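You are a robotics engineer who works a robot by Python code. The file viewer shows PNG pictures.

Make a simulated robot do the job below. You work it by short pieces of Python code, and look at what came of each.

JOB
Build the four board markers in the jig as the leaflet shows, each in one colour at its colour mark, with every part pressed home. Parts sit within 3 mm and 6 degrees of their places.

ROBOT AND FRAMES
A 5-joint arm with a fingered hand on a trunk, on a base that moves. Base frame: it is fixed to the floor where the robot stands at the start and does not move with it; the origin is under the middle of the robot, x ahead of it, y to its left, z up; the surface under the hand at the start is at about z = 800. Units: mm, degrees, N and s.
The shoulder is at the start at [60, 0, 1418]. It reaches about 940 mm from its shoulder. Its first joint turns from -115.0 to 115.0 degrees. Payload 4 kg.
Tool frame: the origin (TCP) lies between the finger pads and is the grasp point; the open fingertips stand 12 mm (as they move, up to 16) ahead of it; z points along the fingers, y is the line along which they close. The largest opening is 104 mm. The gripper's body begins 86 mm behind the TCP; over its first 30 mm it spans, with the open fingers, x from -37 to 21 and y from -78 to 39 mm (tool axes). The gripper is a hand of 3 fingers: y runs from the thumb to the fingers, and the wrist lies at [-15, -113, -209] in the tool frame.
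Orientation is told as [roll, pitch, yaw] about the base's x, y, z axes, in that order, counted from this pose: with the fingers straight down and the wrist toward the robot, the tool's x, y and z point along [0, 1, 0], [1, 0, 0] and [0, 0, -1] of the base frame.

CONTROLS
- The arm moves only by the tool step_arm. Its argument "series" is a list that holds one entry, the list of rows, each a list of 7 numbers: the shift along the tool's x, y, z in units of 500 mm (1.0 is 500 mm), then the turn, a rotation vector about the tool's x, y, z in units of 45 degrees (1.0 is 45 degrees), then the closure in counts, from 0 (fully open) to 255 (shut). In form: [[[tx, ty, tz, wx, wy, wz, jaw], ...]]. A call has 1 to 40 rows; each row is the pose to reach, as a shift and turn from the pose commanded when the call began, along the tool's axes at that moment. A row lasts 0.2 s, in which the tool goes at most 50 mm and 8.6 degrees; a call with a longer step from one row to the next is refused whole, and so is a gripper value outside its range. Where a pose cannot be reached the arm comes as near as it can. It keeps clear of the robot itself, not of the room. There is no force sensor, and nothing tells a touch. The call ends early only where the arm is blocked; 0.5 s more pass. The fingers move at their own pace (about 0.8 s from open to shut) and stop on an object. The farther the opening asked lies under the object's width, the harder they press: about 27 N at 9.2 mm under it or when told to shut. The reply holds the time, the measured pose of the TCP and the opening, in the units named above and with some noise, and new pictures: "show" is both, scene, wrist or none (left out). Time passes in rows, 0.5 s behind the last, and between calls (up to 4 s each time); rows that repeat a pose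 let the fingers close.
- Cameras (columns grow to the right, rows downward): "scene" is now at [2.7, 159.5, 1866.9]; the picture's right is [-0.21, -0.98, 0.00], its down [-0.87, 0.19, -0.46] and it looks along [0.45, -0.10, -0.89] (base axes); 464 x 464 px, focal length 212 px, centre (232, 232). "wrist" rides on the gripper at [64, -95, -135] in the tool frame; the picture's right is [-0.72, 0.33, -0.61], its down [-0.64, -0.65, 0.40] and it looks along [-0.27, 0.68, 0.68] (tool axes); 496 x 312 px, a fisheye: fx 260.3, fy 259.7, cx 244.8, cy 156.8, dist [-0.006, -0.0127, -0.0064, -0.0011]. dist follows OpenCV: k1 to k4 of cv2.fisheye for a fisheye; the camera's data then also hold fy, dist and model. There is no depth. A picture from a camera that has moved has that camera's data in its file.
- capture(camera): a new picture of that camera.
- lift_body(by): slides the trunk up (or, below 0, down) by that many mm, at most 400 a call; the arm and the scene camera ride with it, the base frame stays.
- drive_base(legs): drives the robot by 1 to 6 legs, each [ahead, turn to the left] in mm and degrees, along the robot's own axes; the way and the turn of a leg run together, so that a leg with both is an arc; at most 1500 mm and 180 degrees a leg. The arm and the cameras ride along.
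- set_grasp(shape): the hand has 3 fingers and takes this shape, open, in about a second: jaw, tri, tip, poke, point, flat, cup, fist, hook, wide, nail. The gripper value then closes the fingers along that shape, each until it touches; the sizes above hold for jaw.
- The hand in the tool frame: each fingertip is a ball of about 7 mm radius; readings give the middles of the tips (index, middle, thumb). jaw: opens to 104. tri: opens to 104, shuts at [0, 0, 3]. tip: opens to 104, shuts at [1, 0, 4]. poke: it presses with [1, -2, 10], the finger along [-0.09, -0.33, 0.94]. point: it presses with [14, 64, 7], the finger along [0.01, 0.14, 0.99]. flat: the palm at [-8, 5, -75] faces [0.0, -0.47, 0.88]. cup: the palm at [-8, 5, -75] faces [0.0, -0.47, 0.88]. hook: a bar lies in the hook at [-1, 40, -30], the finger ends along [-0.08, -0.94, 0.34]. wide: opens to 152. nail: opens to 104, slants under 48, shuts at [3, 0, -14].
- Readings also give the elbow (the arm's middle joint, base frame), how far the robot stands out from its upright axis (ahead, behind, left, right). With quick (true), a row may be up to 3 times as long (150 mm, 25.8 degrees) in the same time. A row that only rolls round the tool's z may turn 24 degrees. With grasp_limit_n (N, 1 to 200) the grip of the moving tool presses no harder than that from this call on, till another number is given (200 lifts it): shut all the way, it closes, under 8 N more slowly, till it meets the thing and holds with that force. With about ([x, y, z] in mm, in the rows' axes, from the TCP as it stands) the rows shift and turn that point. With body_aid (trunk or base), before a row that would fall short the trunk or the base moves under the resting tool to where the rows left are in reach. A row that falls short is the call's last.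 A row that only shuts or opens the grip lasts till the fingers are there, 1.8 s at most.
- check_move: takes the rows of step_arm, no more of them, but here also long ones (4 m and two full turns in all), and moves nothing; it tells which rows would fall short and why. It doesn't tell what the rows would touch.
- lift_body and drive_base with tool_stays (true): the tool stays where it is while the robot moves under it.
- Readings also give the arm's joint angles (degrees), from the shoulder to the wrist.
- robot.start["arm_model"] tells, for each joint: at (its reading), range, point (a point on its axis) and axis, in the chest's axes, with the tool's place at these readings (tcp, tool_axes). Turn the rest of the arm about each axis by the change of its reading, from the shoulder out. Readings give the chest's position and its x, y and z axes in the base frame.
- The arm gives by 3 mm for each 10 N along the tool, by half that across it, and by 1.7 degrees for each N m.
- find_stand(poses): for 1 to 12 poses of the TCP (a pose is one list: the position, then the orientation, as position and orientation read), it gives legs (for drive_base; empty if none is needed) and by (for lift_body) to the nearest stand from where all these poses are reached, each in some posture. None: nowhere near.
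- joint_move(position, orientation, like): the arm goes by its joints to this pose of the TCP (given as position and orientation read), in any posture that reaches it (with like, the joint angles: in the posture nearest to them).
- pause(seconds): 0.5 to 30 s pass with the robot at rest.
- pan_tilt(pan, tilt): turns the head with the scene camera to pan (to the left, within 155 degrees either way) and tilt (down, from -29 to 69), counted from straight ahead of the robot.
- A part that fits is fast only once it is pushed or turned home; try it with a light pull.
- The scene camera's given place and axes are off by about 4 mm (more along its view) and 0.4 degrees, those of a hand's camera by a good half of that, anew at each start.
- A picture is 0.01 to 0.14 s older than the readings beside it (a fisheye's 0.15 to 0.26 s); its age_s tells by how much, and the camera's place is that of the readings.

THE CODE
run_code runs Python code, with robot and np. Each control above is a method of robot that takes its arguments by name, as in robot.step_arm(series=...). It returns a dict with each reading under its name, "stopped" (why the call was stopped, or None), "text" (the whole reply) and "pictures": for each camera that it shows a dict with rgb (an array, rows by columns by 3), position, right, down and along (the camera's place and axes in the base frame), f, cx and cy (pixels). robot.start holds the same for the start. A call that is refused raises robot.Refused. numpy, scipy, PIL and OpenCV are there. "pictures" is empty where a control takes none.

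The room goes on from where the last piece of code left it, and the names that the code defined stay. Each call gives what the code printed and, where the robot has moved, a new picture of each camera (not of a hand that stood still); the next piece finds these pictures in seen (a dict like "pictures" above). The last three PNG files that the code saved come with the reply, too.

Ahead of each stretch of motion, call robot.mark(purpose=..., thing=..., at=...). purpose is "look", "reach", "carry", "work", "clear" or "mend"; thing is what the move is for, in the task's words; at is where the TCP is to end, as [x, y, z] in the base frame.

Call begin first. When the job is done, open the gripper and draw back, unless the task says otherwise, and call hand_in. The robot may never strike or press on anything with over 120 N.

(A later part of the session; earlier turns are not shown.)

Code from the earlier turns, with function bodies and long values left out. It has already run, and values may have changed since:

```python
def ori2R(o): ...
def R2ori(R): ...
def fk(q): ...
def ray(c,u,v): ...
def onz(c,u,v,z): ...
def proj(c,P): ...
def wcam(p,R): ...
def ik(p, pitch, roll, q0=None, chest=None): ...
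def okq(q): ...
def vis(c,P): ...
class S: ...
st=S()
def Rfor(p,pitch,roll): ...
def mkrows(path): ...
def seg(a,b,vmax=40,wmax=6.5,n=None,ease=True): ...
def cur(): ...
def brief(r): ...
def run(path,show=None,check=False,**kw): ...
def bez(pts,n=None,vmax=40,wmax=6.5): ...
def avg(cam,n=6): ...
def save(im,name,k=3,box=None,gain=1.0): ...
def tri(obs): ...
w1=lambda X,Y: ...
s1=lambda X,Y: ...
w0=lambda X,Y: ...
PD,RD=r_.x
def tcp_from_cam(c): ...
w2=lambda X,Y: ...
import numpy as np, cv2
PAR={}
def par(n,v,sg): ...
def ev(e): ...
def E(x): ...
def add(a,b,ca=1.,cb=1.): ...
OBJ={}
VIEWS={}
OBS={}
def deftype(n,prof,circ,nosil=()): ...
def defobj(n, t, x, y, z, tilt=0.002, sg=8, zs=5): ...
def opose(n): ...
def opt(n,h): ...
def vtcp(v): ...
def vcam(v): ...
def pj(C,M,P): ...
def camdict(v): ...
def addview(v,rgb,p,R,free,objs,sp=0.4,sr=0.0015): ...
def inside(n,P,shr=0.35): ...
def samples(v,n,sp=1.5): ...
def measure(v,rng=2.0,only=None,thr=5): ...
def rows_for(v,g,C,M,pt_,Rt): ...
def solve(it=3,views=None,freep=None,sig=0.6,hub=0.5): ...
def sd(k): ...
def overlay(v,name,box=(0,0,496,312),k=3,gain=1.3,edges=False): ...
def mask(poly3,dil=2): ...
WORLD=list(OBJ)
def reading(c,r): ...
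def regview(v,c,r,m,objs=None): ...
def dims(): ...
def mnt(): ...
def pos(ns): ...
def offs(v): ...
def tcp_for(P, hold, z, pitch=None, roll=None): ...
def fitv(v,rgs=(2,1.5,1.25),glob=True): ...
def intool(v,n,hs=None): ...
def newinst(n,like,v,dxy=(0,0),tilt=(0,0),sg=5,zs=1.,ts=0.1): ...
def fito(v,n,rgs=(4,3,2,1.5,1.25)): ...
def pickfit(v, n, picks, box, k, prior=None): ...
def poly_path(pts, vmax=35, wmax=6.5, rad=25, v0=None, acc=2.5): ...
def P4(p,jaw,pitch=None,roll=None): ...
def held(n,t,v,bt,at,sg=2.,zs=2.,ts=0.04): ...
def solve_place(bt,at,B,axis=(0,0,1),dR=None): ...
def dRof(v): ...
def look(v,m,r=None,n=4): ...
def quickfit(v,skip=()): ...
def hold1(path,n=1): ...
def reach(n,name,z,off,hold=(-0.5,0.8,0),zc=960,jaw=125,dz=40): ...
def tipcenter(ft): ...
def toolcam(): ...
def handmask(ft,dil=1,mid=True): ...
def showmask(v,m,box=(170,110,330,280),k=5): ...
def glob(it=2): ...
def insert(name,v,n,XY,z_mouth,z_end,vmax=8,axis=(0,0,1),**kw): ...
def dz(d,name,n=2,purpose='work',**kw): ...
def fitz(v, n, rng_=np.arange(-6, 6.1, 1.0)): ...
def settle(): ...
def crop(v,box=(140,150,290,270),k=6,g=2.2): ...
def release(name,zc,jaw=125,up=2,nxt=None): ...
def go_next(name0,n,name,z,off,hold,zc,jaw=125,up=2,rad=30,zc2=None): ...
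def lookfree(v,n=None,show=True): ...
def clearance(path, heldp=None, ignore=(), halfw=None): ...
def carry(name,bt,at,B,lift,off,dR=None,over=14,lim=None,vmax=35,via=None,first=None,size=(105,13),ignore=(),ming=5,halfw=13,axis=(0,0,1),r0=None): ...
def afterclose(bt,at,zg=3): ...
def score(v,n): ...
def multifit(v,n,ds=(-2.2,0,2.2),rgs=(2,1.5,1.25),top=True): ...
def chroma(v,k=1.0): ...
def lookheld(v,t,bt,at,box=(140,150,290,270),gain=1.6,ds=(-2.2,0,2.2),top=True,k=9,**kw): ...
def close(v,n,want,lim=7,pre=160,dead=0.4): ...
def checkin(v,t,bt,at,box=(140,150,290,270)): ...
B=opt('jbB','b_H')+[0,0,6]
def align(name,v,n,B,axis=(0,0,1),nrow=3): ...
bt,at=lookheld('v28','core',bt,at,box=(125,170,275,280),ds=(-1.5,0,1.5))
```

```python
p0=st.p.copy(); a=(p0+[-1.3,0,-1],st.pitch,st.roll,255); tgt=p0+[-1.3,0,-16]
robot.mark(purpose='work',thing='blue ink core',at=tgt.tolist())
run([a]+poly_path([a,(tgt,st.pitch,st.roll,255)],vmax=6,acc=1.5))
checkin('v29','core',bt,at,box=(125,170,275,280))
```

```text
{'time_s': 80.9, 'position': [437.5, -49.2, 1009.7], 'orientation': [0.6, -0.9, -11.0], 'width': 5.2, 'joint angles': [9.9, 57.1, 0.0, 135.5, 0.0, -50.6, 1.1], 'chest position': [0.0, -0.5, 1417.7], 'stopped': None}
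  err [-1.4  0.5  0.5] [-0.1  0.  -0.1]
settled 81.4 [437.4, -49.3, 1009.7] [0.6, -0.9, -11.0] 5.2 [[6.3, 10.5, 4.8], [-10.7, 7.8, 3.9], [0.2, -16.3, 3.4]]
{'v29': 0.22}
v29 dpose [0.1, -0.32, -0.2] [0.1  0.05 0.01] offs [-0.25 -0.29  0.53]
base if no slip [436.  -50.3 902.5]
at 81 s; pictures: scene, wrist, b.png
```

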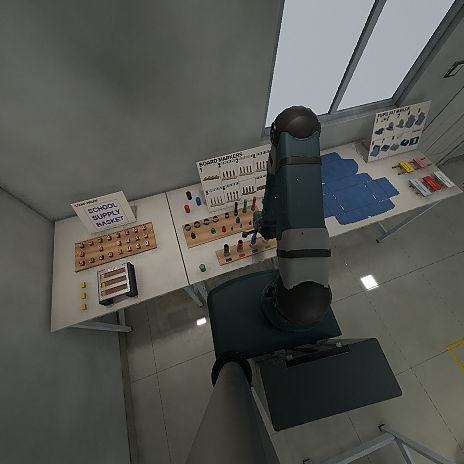

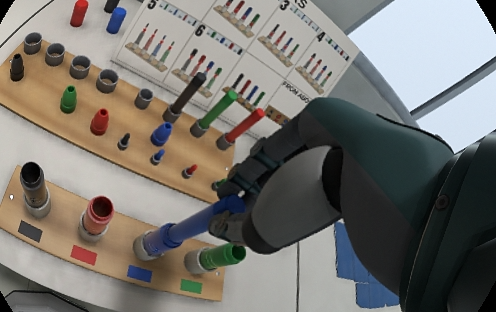

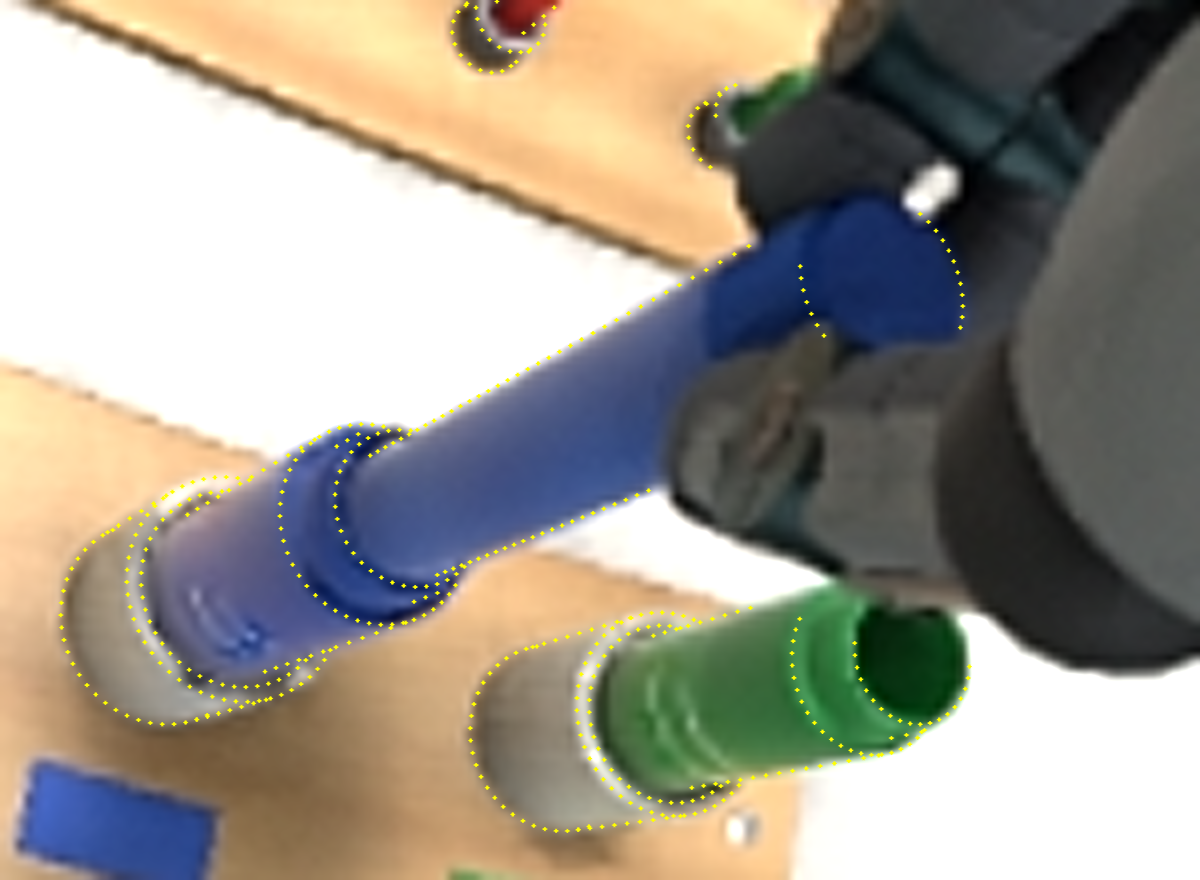

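```python
tgt=st.p+[0.3,0,927.5-vtcp('v29')[0][2]]
robot.mark(purpose='work',thing='blue ink core',at=tgt.tolist())
run(poly_path([cur(),(tgt,st.pitch,st.roll,255)],vmax=14,acc=2.5))
checkin('v30','core',bt,at,box=(140,160,290,270))
```

```text
{'time_s': 83.4, 'position': [437.9, -49.5, 928.2], 'orientation': [0.9, -0.9, -10.9], 'width': 5.6, 'joint angles': [9.8, 72.5, 0.0, 125.0, 0.0, -55.4, 1.2], 'chest position': [-0.3, -0.5, 1417.8], 'stopped': None}
  err [-1.3  0.2  1.2] [ 0.2 -0.   0. ]
settled 83.9 [437.8, -49.6, 928.2] [0.7, -0.9, -10.7] 5.6 [[6.3, 10.5, 4.8], [-10.7, 7.8, 3.9], [0.2, -16.3, 3.4]]
{'v30': 0.2}
v30 dpose [0.75, 0.3, 0.22] [ 0.06 -0.02 -0.04] offs [-0.23  0.69  1.47]
base if no slip [436.4 -49.3 821.3]
at 84 s; pictures: scene, wrist, b.png
```

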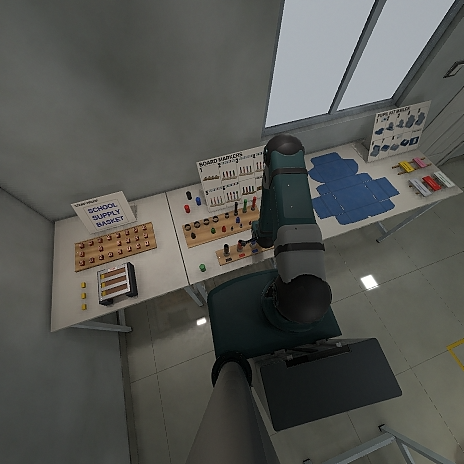

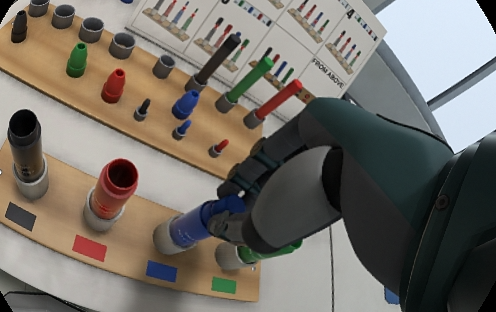

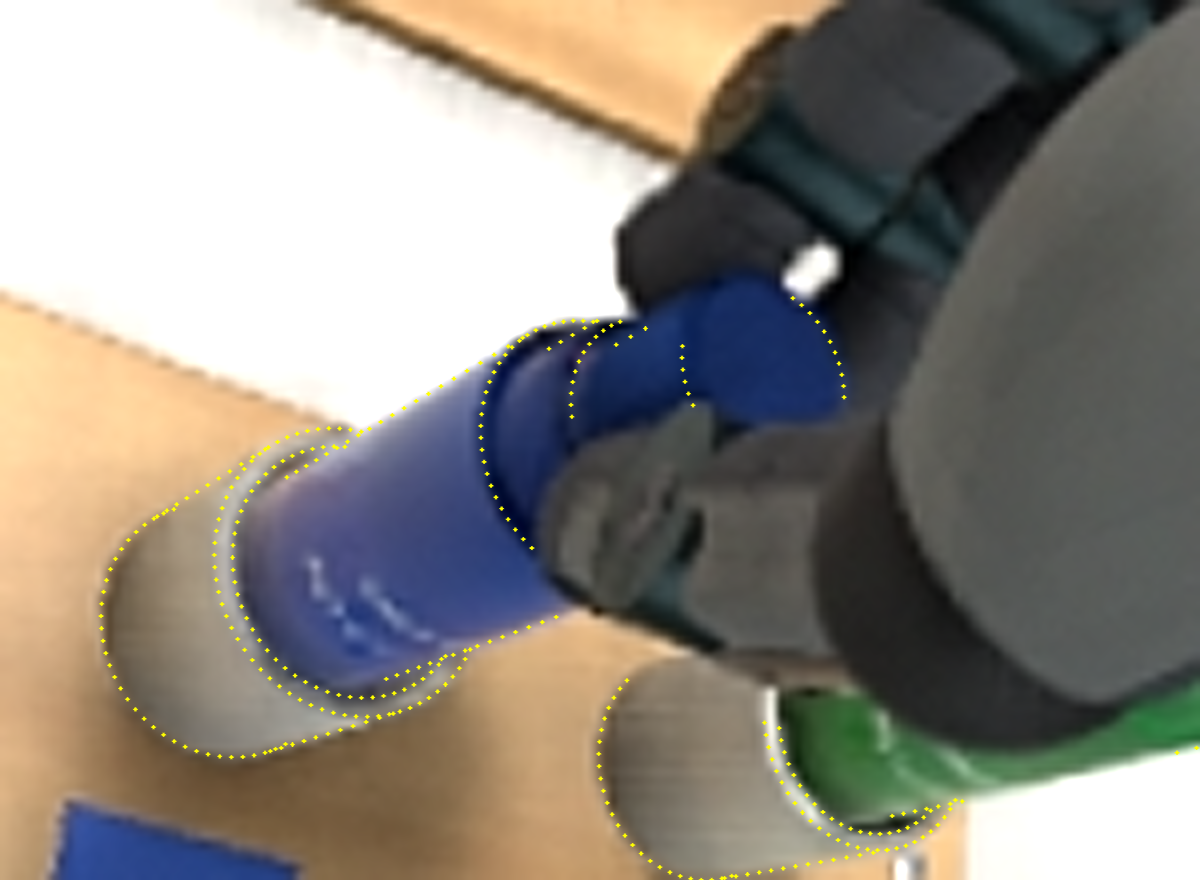

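```python
p0=st.p.copy(); tgt=p0+[0,0,14]
robot.mark(purpose='clear',thing='blue ink core',at=tgt.tolist())
run([(p0,st.pitch,st.roll,165),(p0+[0,0,1],st.pitch,st.roll,165)]+seg((p0+[0,0,1],st.pitch,st.roll,165),(tgt,PD,RD,165),n=3))
settle(); look('v31',handmask(st.last['fingertips']))
b,a,_,_=opose('jbB'); defobj('jcB','core',b[0]+.5,b[1],815,tilt=0.01,sg=1,zs=8); VIEWS['v31']['objs'].append('jcB'); WORLD.append('jcB')
quickfit('v31',['jcB']); fitz('v31','jcB',np.arange(-5,8.1,1)); fito('v31','jcB',(1.5,1.25)); print(opt('jcB','c_H')); overlay('v31','a.png',(140,160,290,270),9,1.8);
```

```text
{'time_s': 86.2, 'position': [438.1, -49.3, 941.0], 'orientation': [0.1, -0.1, -10.0], 'width': 36.0, 'joint angles': [9.8, 69.6, 0.0, 126.5, 0.0, -53.2, 0.2], 'chest position': [0.0, -0.5, 1417.7], 'stopped': None}
  err [-1.1  0.4  0. ] [ 0.1 -0.1 -0.1]
settled 86.7 [437.9, -49.4, 940.7] [0.2, -0.2, -10.1] 36.0 [[5.9, 25.6, 4.1], [-11.1, 26.5, 4.2], [-0.1, -26.8, 2.6]]
{'v31': 0.21}
v31 dpose [0.41, 0.06, 0.17] [ 0.09  0.07 -0.01] offs [-0.22  0.12 -0.14]
[ 6.   6.5  6.2  7.2 14.9 27.5 25.3 20.2 16.6 10.5  7.1  5.   4.8  3.2]
jcB [436.  -49.8 815.7] [-0.1  0. ] 0.81 0.8
[435.70220879 -49.70071393 927.93522677]
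at 87 s; pictures: scene, wrist, a.png
```

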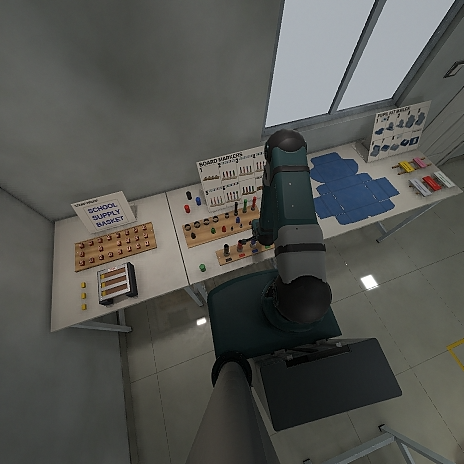

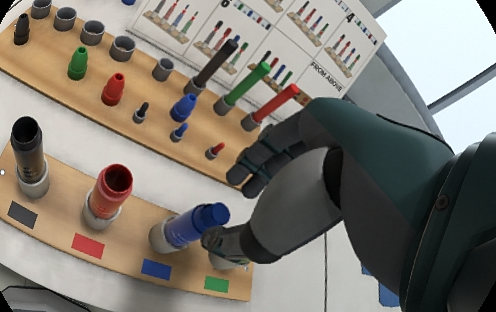

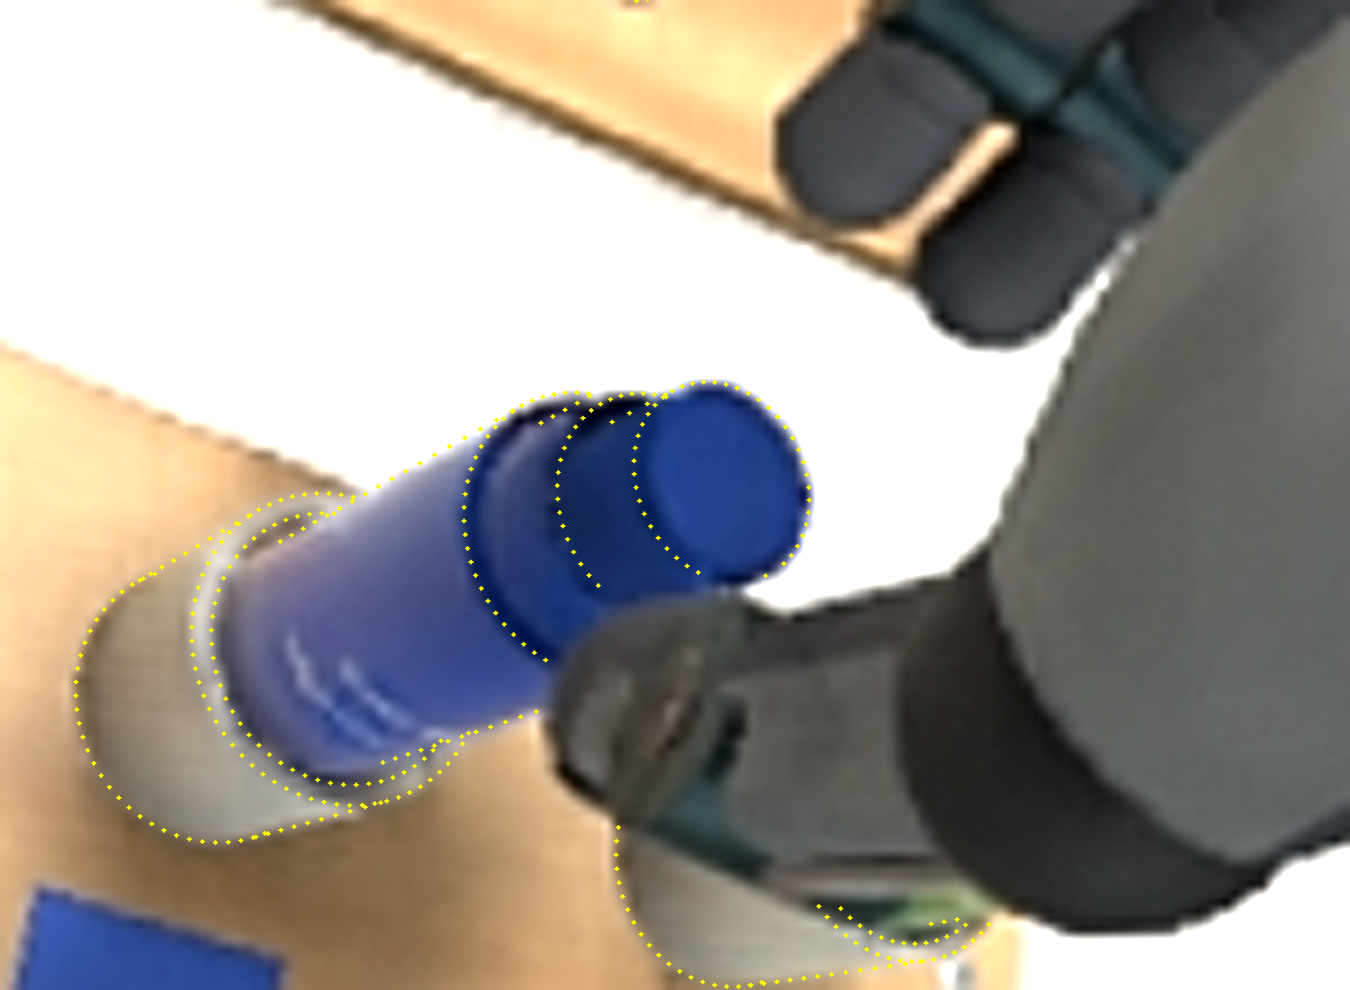

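```python
top=opt('jcB','c_H'); off=offs('v31')+[0,0,1.2]
pa=tcp_for(top+[0.6,-0.3,0],(5.3,6,0),944.5)-off; tgt=pa.copy(); tgt[2]=932-off[2]
robot.mark(purpose='work',thing='blue ink core',at=tgt.tolist())
path=seg(cur(),(pa,PD,RD,255),n=3); path=[(p,a,b,j) for (p,a,b,_),j in zip(path,(195,225,255))]
r=run(path+[path[-1]]+seg(path[-1],(tgt,PD,RD,255),n=5),grasp_limit_n=200); print(r['fingertips'])
settle(); look('v32',handmask(st.last['fingertips'])); quickfit('v32',['jcB']); overlay('v32','a.png',(140,160,290,270),9,1.8);
```

```text
{'time_s': 88.9, 'position': [431.8, -52.4, 939.3], 'orientation': [0.3, -0.7, -10.8], 'width': 0.0, 'joint angles': [10.5, 70.5, 0.0, 127.3, 0.0, -55.3, 0.5], 'chest position': [-0.9, -0.3, 1417.6], 'stopped': None}
  err [2.2 1.8 8.4] [ 0.2 -0.7  0. ]
[[5.9, 1.6, 3.3], [-13.0, 0.2, 1.9], [-3.4, -1.1, 1.3]]
settled 89.5 [430.5, -53.2, 938.7] [0.3, -0.4, -10.9] 0.0 [[4.9, -2.3, 2.5], [-11.6, 3.0, 3.6], [-2.6, 0.6, 1.8]]
{'v32': 0.22}
v32 dpose [0.45, 0.74, 0.7] [ 0.01 -0.08 -0.  ] offs [1.28 1.37 8.09]
at 89 s; pictures: scene, wrist, a.png
```

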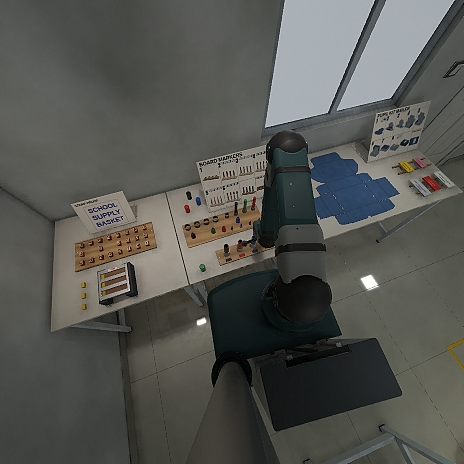

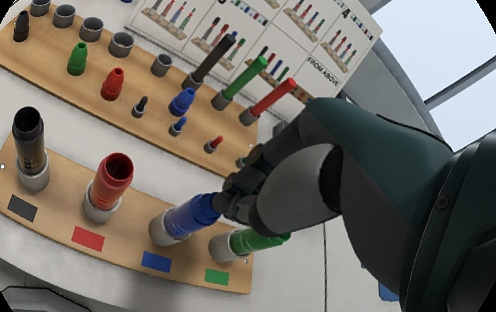

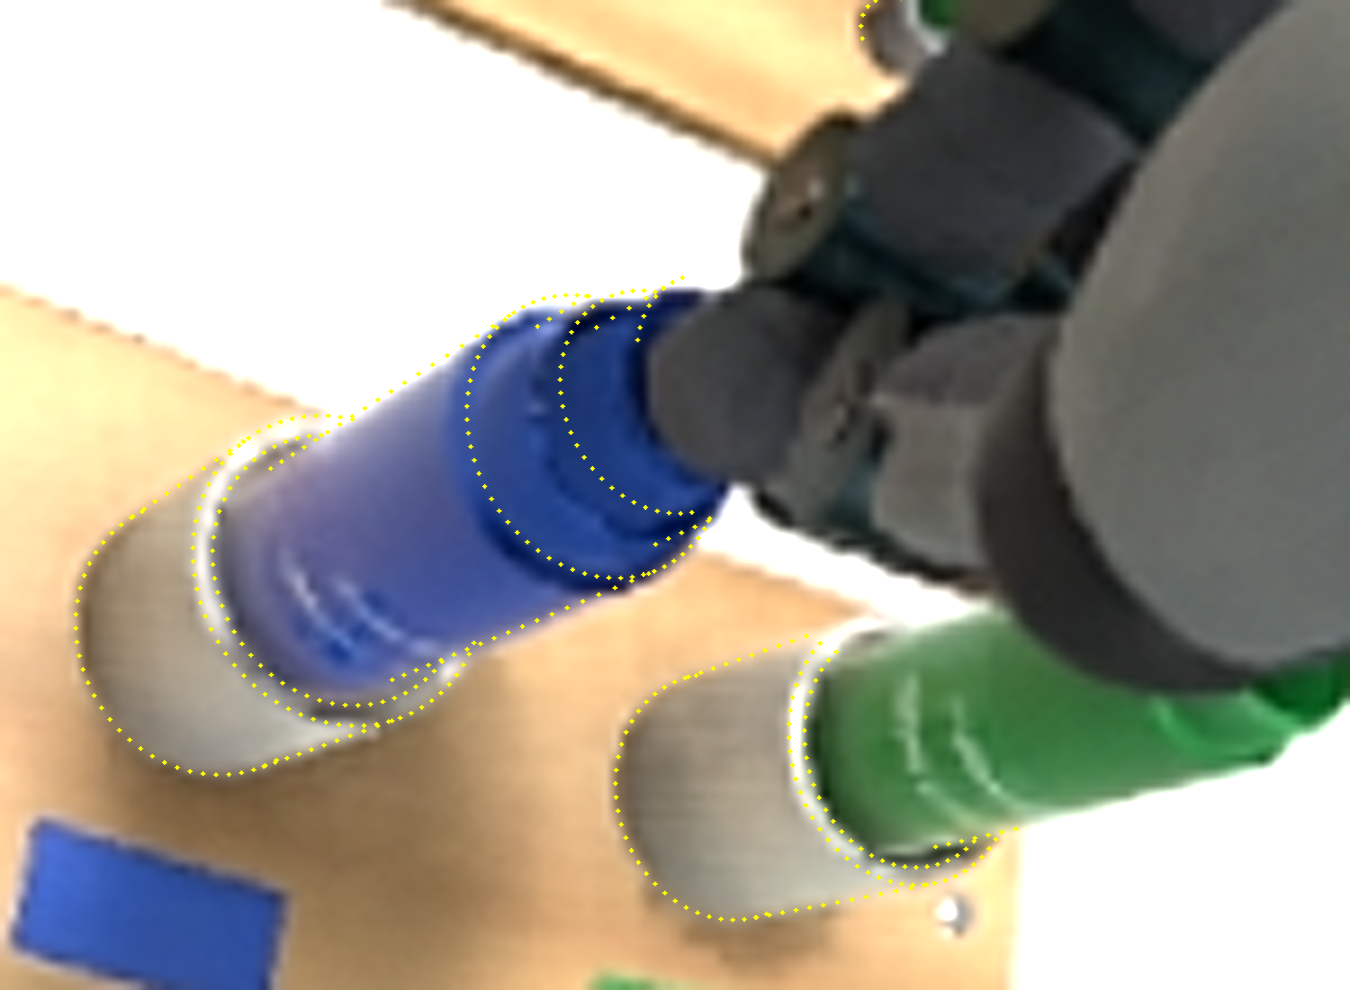

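```python
OBS['v32']=[]
p0=st.p.copy(); tgt=np.array([439.2,-49.7,948.])
robot.mark(purpose='clear',thing='blue ink core',at=tgt.tolist())
run([(p0+[0,0,4],PD,RD,255),(p0+[0,0,10],PD,RD,255),(p0+[2,1,15],PD,RD,200),(tgt+[-3,-1,0],PD,RD,135),(tgt,PD,RD,135)])
def renew(old,new,v=None,tilt=0.015,sg=.6,zs=2.):
    b,a,_,_=opose(old); defobj(new,OBJ[old]['t'],b[0],b[1],b[2],tilt=tilt,sg=sg,zs=zs); PAR[new+'.tx']=a[0]; PAR[new+'.ty']=a[1]
    WORLD[WORLD.index(old)]=new
renew('jbB','jbB2',zs=.3); renew('jcB','jcB2',sg=.3)
settle(); look('v33',handmask(st.last['fingertips'])); quickfit('v33',['jcB2','jbB2']); fito('v33',['jcB2','jbB2'],(2.5,2,1.5,1.25)); print(opt('jcB2','c_H'),opt('jbB2','b_H')); overlay('v33','a.png',(140,160,290,270),9,1.8);
```

```text
{'time_s': 91.0, 'position': [438.9, -49.9, 950.0], 'orientation': [0.2, -0.1, -9.9], 'width': 45.8, 'joint angles': [9.8, 68.1, 0.0, 127.9, 0.0, -53.0, 0.2], 'chest position': [0.0, -0.4, 1418.6], 'stopped': None}
  err [-0.3 -0.2  2. ] [ 0.2 -0.1 -0. ]
settled 91.5 [438.8, -49.8, 949.9] [0.2, -0.1, -9.9] 47.1 [[5.8, 31.4, 3.5], [-11.4, 30.7, 3.8], [0.0, -31.9, 3.1]]
{'v33': 0.2}
v33 dpose [0.18, 0.19, -0.1] [ 0.05 -0.01 -0.04] offs [-0.64  0.39  1.88]
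jcB2 [436.  -49.8 816.8] [-0.1  0. ] 0.3 0.3
jbB2 [436.1 -49.8 811.9] [ 0.6 -0.4] 0.46 0.44
[435.82647177 -49.68127341 928.98112964] [437.25835909 -50.5597796  916.84932607]
at 91 s; pictures: scene, wrist, a.png
```

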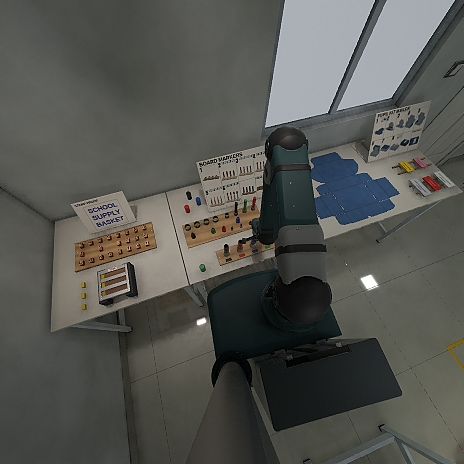

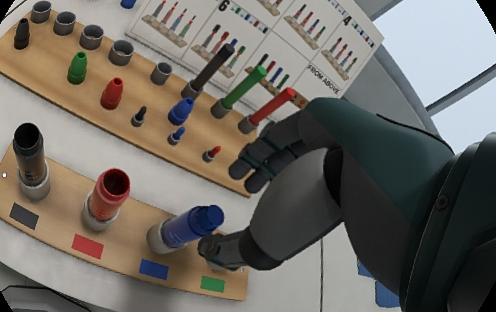

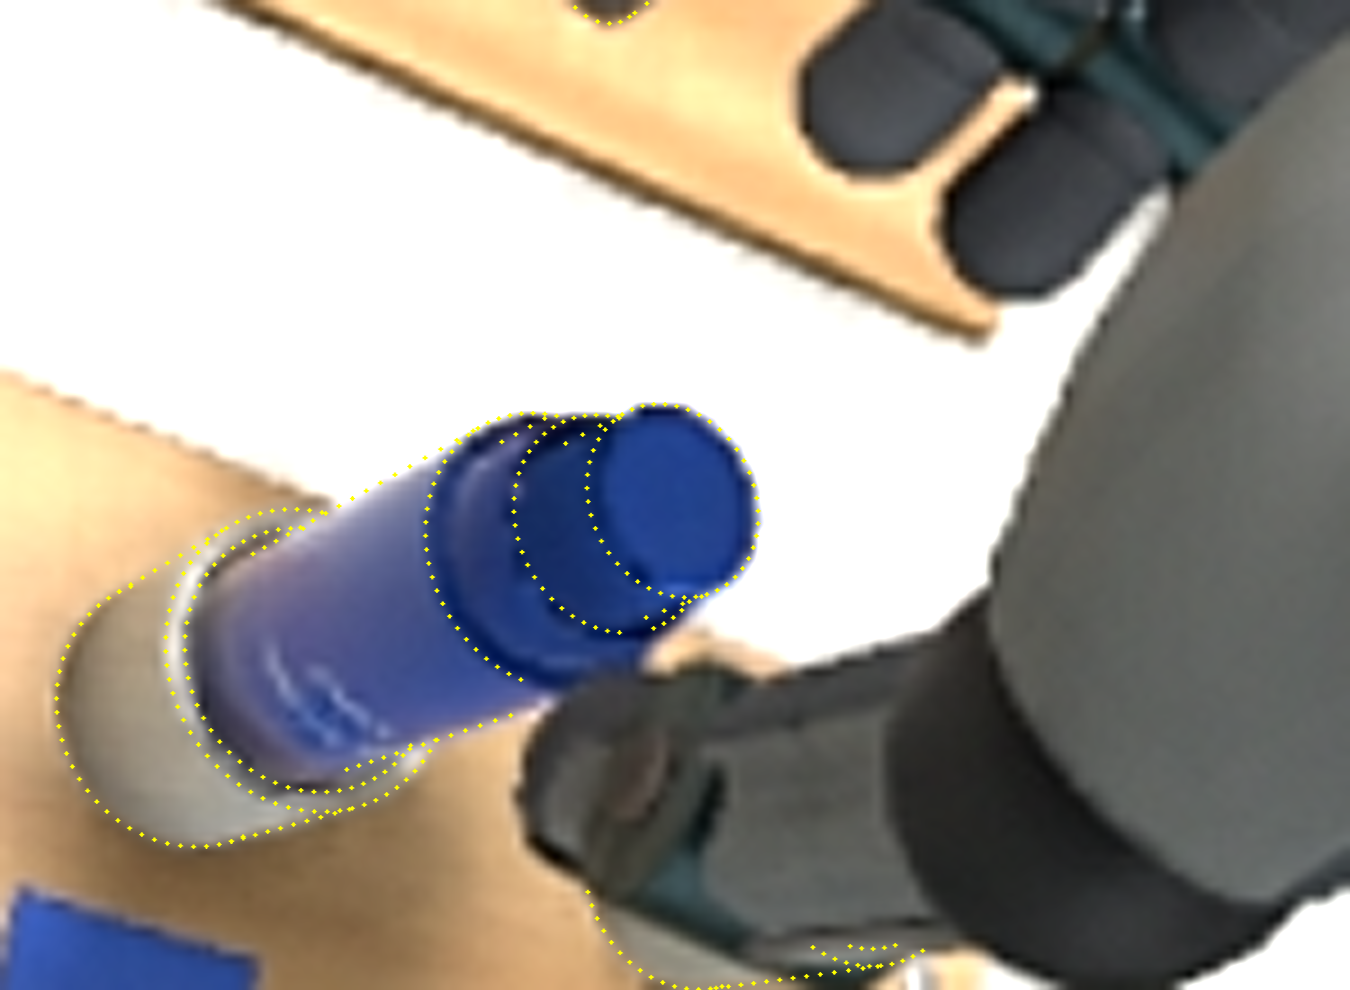

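```python
par('zs',812.3,2.)
def standing(n):
    OBJ[n]['z']={'zs':1.}; par(n+'.tx',0,0.001); par(n+'.ty',0,0.001)
for n in ['jbK','jbR','jbB','jbG','jbB2']: standing(n)
for v in ('v31','v33'): measure(v,1.25)
glob(2); pos(['jbK','jbR','jbB','jbB2','jbG','sK','sR','sB','sG','jcB2']); print(PAR['zs'],PAR['zj'])
top=opt('jcB2','c_H'); tgt=tcp_for(opose('jbB2')[0],(-0.6,-2,0),928)-np.array([-0.4,0.5,1.5])
robot.mark(purpose='work',thing='blue ink core',at=tgt.tolist())
run(seg(cur(),(tgt,PD,RD,180),n=4)+[(tgt,PD,RD,255)],grasp_limit_n=7); print(st.last['fingertips'])
tgt=tgt+[0,0,7]; robot.mark(purpose='work',thing='blue ink core',at=tgt.tolist()); run(seg(cur(),(tgt,PD,RD,255),n=3))
settle(); look('v34',handmask(st.last['fingertips'])); quickfit('v34',['jcB2','jbB2']); overlay('v34','a.png',(140,160,290,270),9,1.8); OBS['v34']=[]
```

```text
glob 8.2 [('v30', 0.19), ('v31', 0.21), ('v33', 0.2)]
mount [-2.63, -0.69, -1.08] [0.27, 0.28, 0.6] [-0.21  0.3  -0.08] -0.0004
jbK [417.6  97.8 811.7] [ 0. -0.] 0.27 0.27
jbR [426.4  23.9 811.7] [ 0. -0.] 0.28 0.28
jbB [436.1 -50.  811.7] [ 0. -0.] 0.29 0.29
jbB2 [436.5 -50.1 811.7] [ 0. -0.] 0.31 0.31
jbG [ 445.9 -124.5  811.7] [0. 0.] 0.32 0.33
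sK [417.5  98.2 811.7] [0. 0.] 0.26 0.26
sR [426.8  24.  811.7] [-0. -0.] 0.27 0.26
sB [436.2 -50.1 811.7] [-0. -0.] 0.28 0.28
sG [ 445.5 -124.3  811.7] [0. 0.] 0.31 0.31
jcB2 [436.  -49.7 816.6] [-0.2  0.1] 0.3 0.3
811.7185999865653 811.7229626932432
{'time_s': 94.0, 'position': [437.8, -51.0, 926.6], 'orientation': [0.2, -0.1, -9.9], 'width': 8.3, 'joint angles': [9.9, 72.2, 0.0, 124.7, 0.0, -54.0, 0.1], 'chest position': [0.0, -0.4, 1418.6], 'stopped': None}
  err [-1.2 -0.6  0.1] [ 0.2 -0.1  0.1]
[[5.6, 9.8, 3.7], [-10.0, 5.9, 3.8], [0.3, -19.7, 3.1]]
{'time_s': 94.9, 'position': [437.8, -51.5, 934.6], 'orientation': [0.2, -0.1, -9.9], 'width': 6.5, 'joint angles': [9.8, 70.8, 0.0, 125.8, 0.0, -53.7, 0.2], 'chest position': [-0.1, -0.4, 1418.6], 'stopped': None}
  err [-1.2 -1.1  1.1] [ 0.2 -0.1  0.1]
settled 95.4 [437.8, -51.5, 934.5] [0.2, -0.1, -9.9] 6.5 [[5.9, 9.7, 5.3], [-11.3, 7.9, 3.5], [-0.9, -17.0, 2.1]]
{'v34': 0.19}
v34 dpose [-0.04, 1.03, 0.06] [ 0.06  0.05 -0.07] offs [-0.58  0.83  1.5 ]
at 95 s; pictures: scene, wrist, a.png
```

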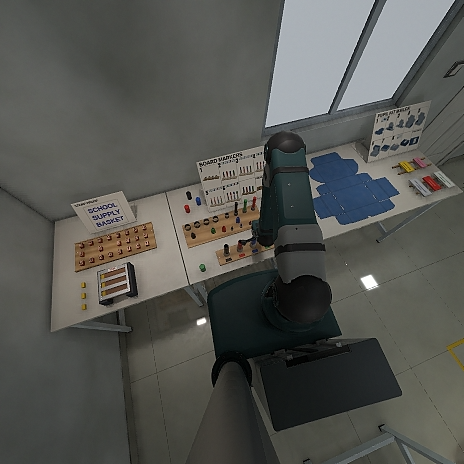

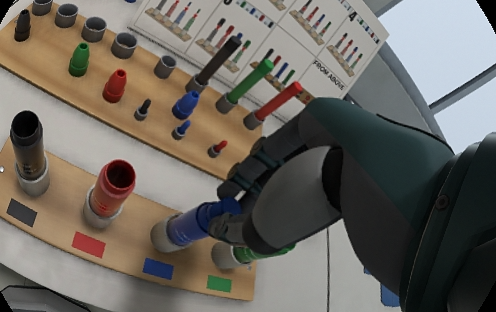

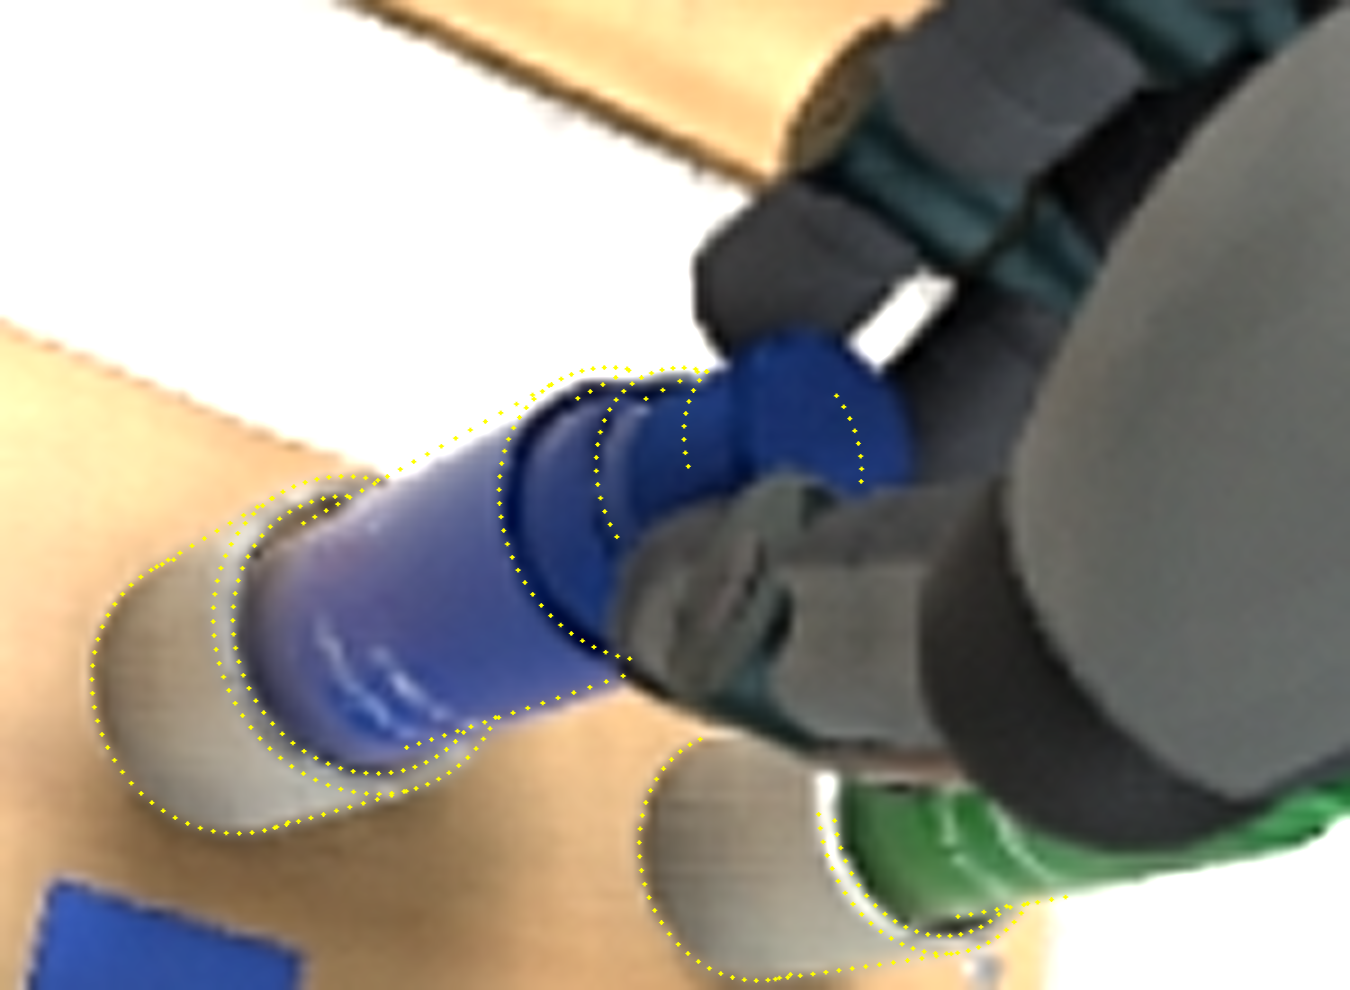

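```python
tgt=st.p+[0,0.5,-6.5]; robot.mark(purpose='work',thing='blue ink core',at=tgt.tolist()); run(seg(cur(),(tgt,PD,RD,255),n=3))
renew('jbB2','jbB3'); standing('jbB3'); renew('jcB2','jcB3',sg=.6,zs=.7)
go_next('blue ink core','cK','black ink core',916,(1.5,1.2,1.7),(-0.8,-2.0,0),962,jaw=150,up=1,rad=22)
lookfree('v35','cK',show=False)
bt,at=close('v35','cK',(-0.8,-2.0),pre=180); WORLD.remove('cK'); bt,at=afterclose(bt,at); print(bt,at)
overlay('v35','b.png');
```

```text
{'time_s': 96.3, 'position': [438.8, -49.4, 928.4], 'orientation': [0.3, -0.1, -9.9], 'width': 6.6, 'joint angles': [9.7, 71.9, 0.0, 124.8, 0.0, -53.8, 0.3], 'chest position': [-0.1, -0.3, 1418.6], 'stopped': None}
  err [-0.2  0.5  1.4] [ 0.3 -0.2  0. ]
{'time_s': 97.6, 'position': [438.6, -49.3, 928.3], 'orientation': [0.3, -0.1, -9.9], 'width': 42.1, 'joint angles': [9.7, 71.9, 0.0, 124.8, 0.0, -53.8, 0.3], 'chest position': [-0.1, -0.3, 1418.6], 'stopped': None}
  err [-0.4  0.6  0.3] [ 0.3 -0.2  0. ]
{'time_s': 100.2, 'position': [656.2, -6.6, 916.1], 'orientation': [0.1, 0.0, -2.2], 'width': 42.1, 'joint angles': [2.0, 78.1, 0.0, 84.3, 0.0, -19.3, 0.2], 'chest position': [-0.1, -0.3, 1418.6], 'stopped': None}
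  err [ 1.  -1.2  1.8] [ 0.1 -0.  -0.1]
settled 100.7 [656.2, -6.7, 916.1] [0.1, -0.1, -2.2] 42.1 [[5.5, 29.8, 3.7], [-10.9, 28.9, 3.5], [0.2, -29.3, 2.2]]
{'v35': 0.17}
v35 dpose [-0.38, 0.61, -0.07] [-0.02  0.09  0.03] offs [1.63 0.14 1.92]
cK in tool: axis at z=0 [ 0.02 -2.39] base [ -0.11  -2.19 108.96] tilt [ 0.07 -0.11]
shift [ 0.82 -0.39  0.  ]
{'time_s': 102.6, 'position': [656.7, -5.2, 915.3], 'orientation': [0.1, -0.1, -2.2], 'width': 13.2, 'joint angles': [2.0, 78.0, 0.0, 84.6, 0.0, -19.5, 0.2], 'chest position': [0.1, -0.3, 1418.6], 'stopped': None}
  err [ 1.9 -0.6  1. ] [ 0.1 -0.1 -0.2]
[[5.7, 12.5, 3.9], [-11.6, 8.8, 3.3], [0.2, -17.8, 3.3]]
tipcenter [-0.23 -2.07] 15.7
[ -0.93493751  -1.80483595 108.95751963] [ 0.00949396 -0.0081926  -0.99992137]
at 103 s; pictures: scene, wrist, b.png
```

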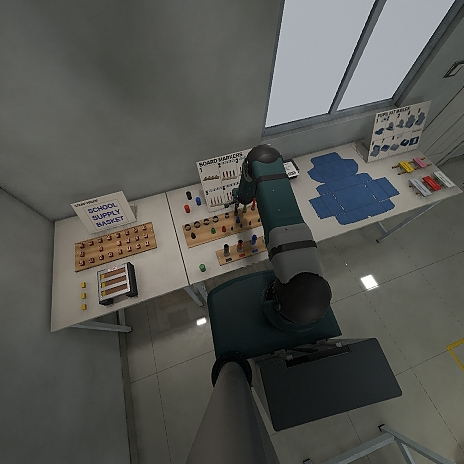

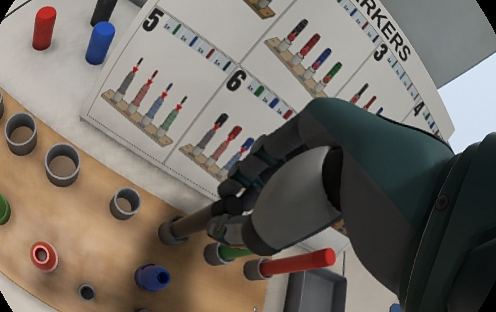

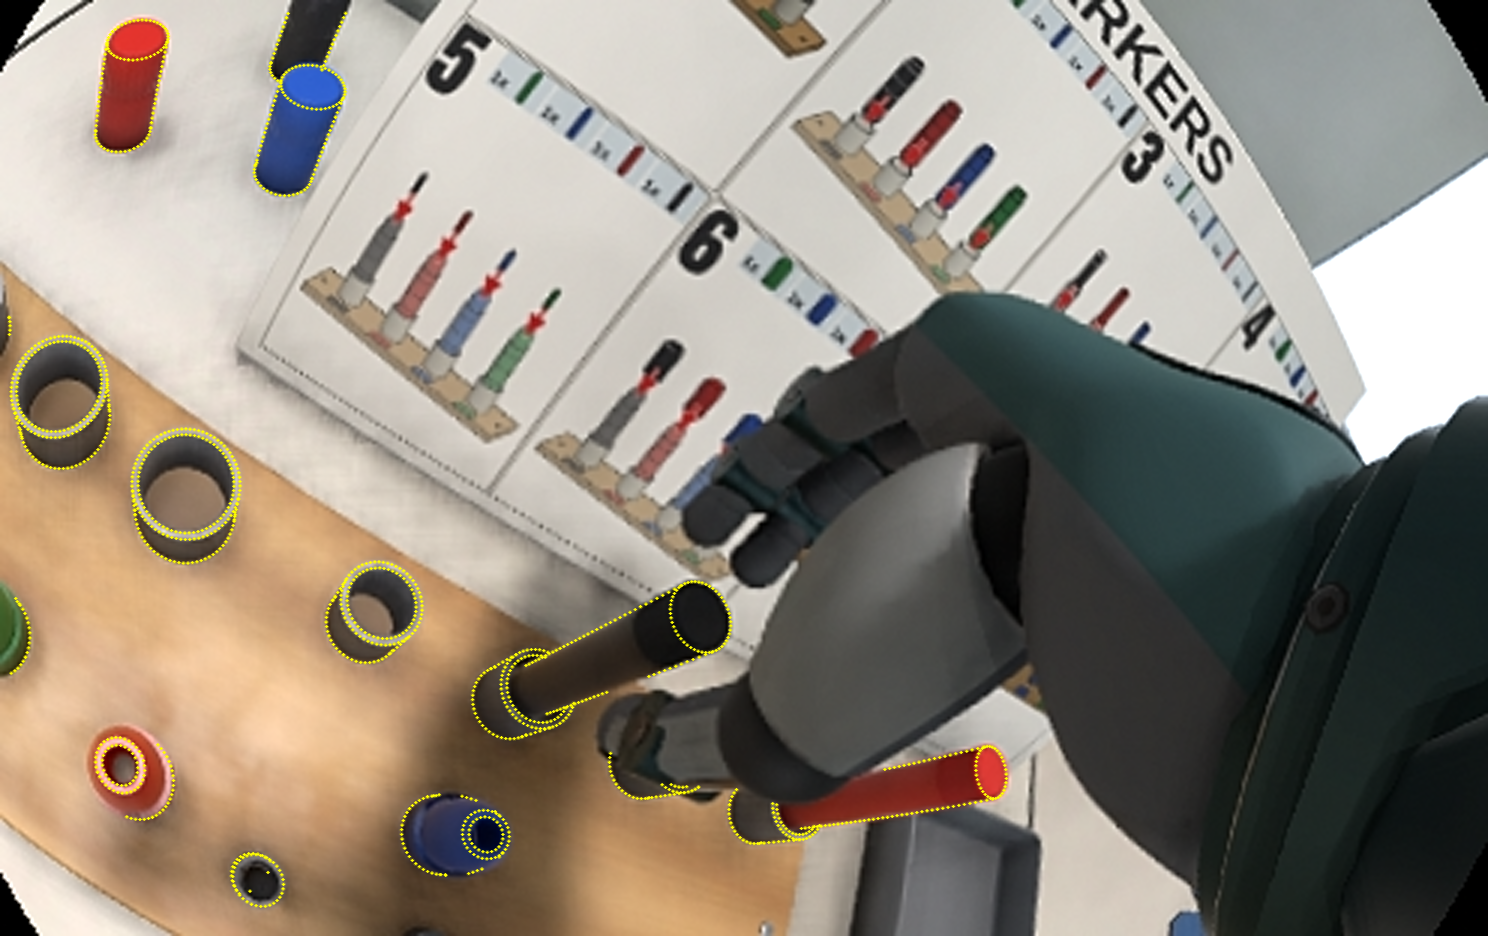

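```python
def gripcheck(rmax):
    settle(); c,rr=tipcenter(st.last['fingertips']); print('grip',c.round(1),round(rr,1)); assert rr<rmax and abs(c[0]+.5)<3.5; return c
c=gripcheck(15.3)
def corepose(bt,c):
    b=np.array(bt)+[-1.0,-1.8,-0.4]; a=np.r_[c+[-.2,-.4],3]-b; return b,a/np.linalg.norm(a)
bt,at=corepose(bt,c)
B=opt('jbK','b_H')+[0,0,5]
carry('black ink core',bt,at,B,80,(0.3,0,1.0),over=16,size=(112,8.2),ignore=['hcK'],halfw=8,via=(510,60,1048),ming=3)
settle(); bt,at=lookheld('v36','core',bt,at,box=(125,170,275,280),gain=2.2); print(opt('jbK','b_H'),tipcenter(st.last['fingertips']))
```

```text
settled 103.1 [656.7, -5.2, 915.4] [0.1, -0.1, -2.2] 12.1 [[6.4, 13.0, 3.0], [-11.3, 8.3, 3.3], [-0.1, -15.5, 3.8]]
grip [ 0.6 -0.7] 14.9
gaps [(('jbK', 'part'), (4.0, [418.0, 98.0, 1029.0])), (('kB', 'part'), (27.4, [653.0, -4.0, 968.0])), (('cG', 'hand'), (27.8, [655.0, -5.0, 916.0])), (('hcG', 'part'), (33.2, [655.0, -5.0, 916.0]))]
{'time_s': 106.4, 'position': [418.1, 97.1, 1028.4], 'orientation': [1.2, -1.4, 11.0], 'width': 0.0, 'joint angles': [-12.7, 53.7, 0.0, 139.3, 0.0, -51.4, 2.1], 'chest position': [-0.2, -0.2, 1418.6], 'stopped': None}
  err [-0.3 -0.5 -1. ] [-0. -0.  0.]
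settled 107.0 [418.4, 97.1, 1028.5] [1.2, -1.4, 11.0] 0.0 [[6.1, 1.0, 4.3], [-11.1, 1.8, 3.2], [-1.2, -7.1, 4.7]]
{'v36': 0.23}
v36 dpose [-0.0, 0.34, -0.22] [ 0.03 -0.    0.04] offs [ 0.56  0.62 -0.53]
12.9 [416.6 101.  919.9] [-1.2 -0.3]
12.8 [418.3  99.4 920.7] [-1.1  0.4]
12.5 [418.5  99.4 920.6] [-1.1  0.3]
11.8 [415.8  99.  919.7] [0.5 0. ]
11.2 [415.1  97.2 919.9] [0.3 0.9]
Hv36 [416.6 101.  919.9] [-1.1 -0.3] 0.8 0.33
Hv36 in tool: axis at z=0 [ 3.08 -3.94] base [  0.54  -4.39 108.91] tilt [1.33 0.23]
[417.66256096  97.83311823 916.75211401] (array([-2.499504  ,  1.41066409]), np.float64(8.609303918955243))
at 107 s; pictures: scene, wrist, a.png
```

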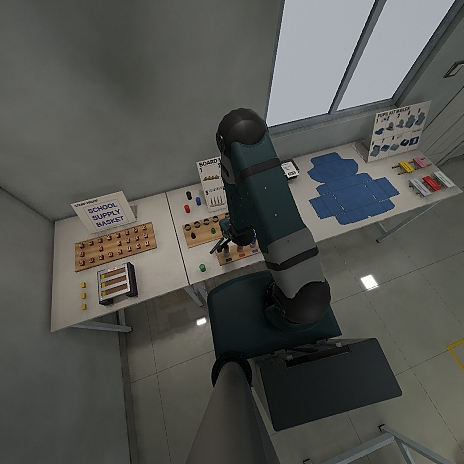

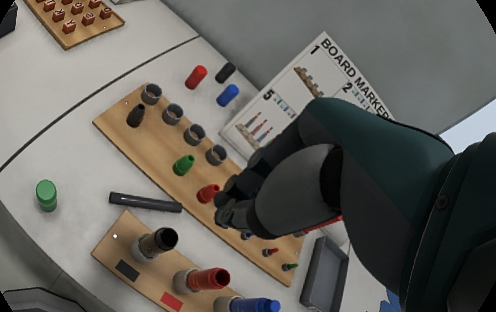

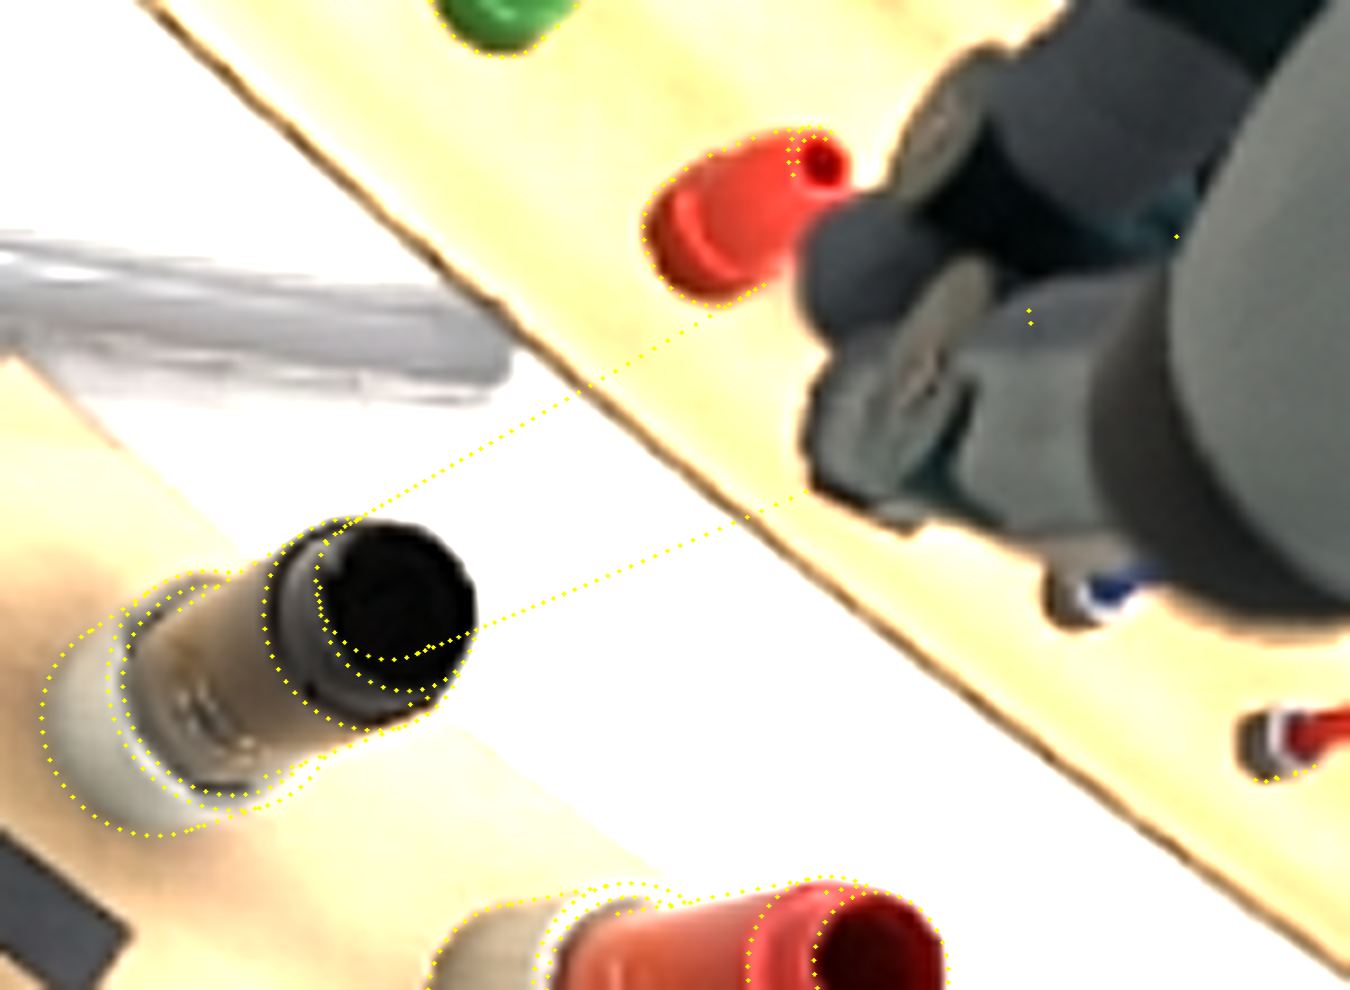

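```python
VIEWS['v36']['objs'].remove('Hv36'); measure('v36',1.25)
robot.pause(seconds=1.0); settle(); look('v37',handmask(st.last['fingertips'])); quickfit('v37'); overlay('v37','a.png',gain=1.2)
S2=avg('scene',4); save(S2['rgb'],'b.png',8,(165,175,295,290),1.3); save(VIEWS['v37']['rgb'],'c.png',8,(80,150,240,270),1.2)
```

```text
settled 111.0 [418.4, 97.1, 1028.5] [1.2, -1.4, 11.0] 0.0 [[6.7, 3.3, 4.3], [-11.1, 1.8, 3.2], [-1.0, -6.1, 2.8]]
{'v37': 0.22}
v37 dpose [-0.03, 0.28, -0.26] [ 0.03 -0.01  0.03] offs [ 0.53  0.59 -0.56]
at 114 s; pictures: scene, wrist, a.png, b.png, c.png
```

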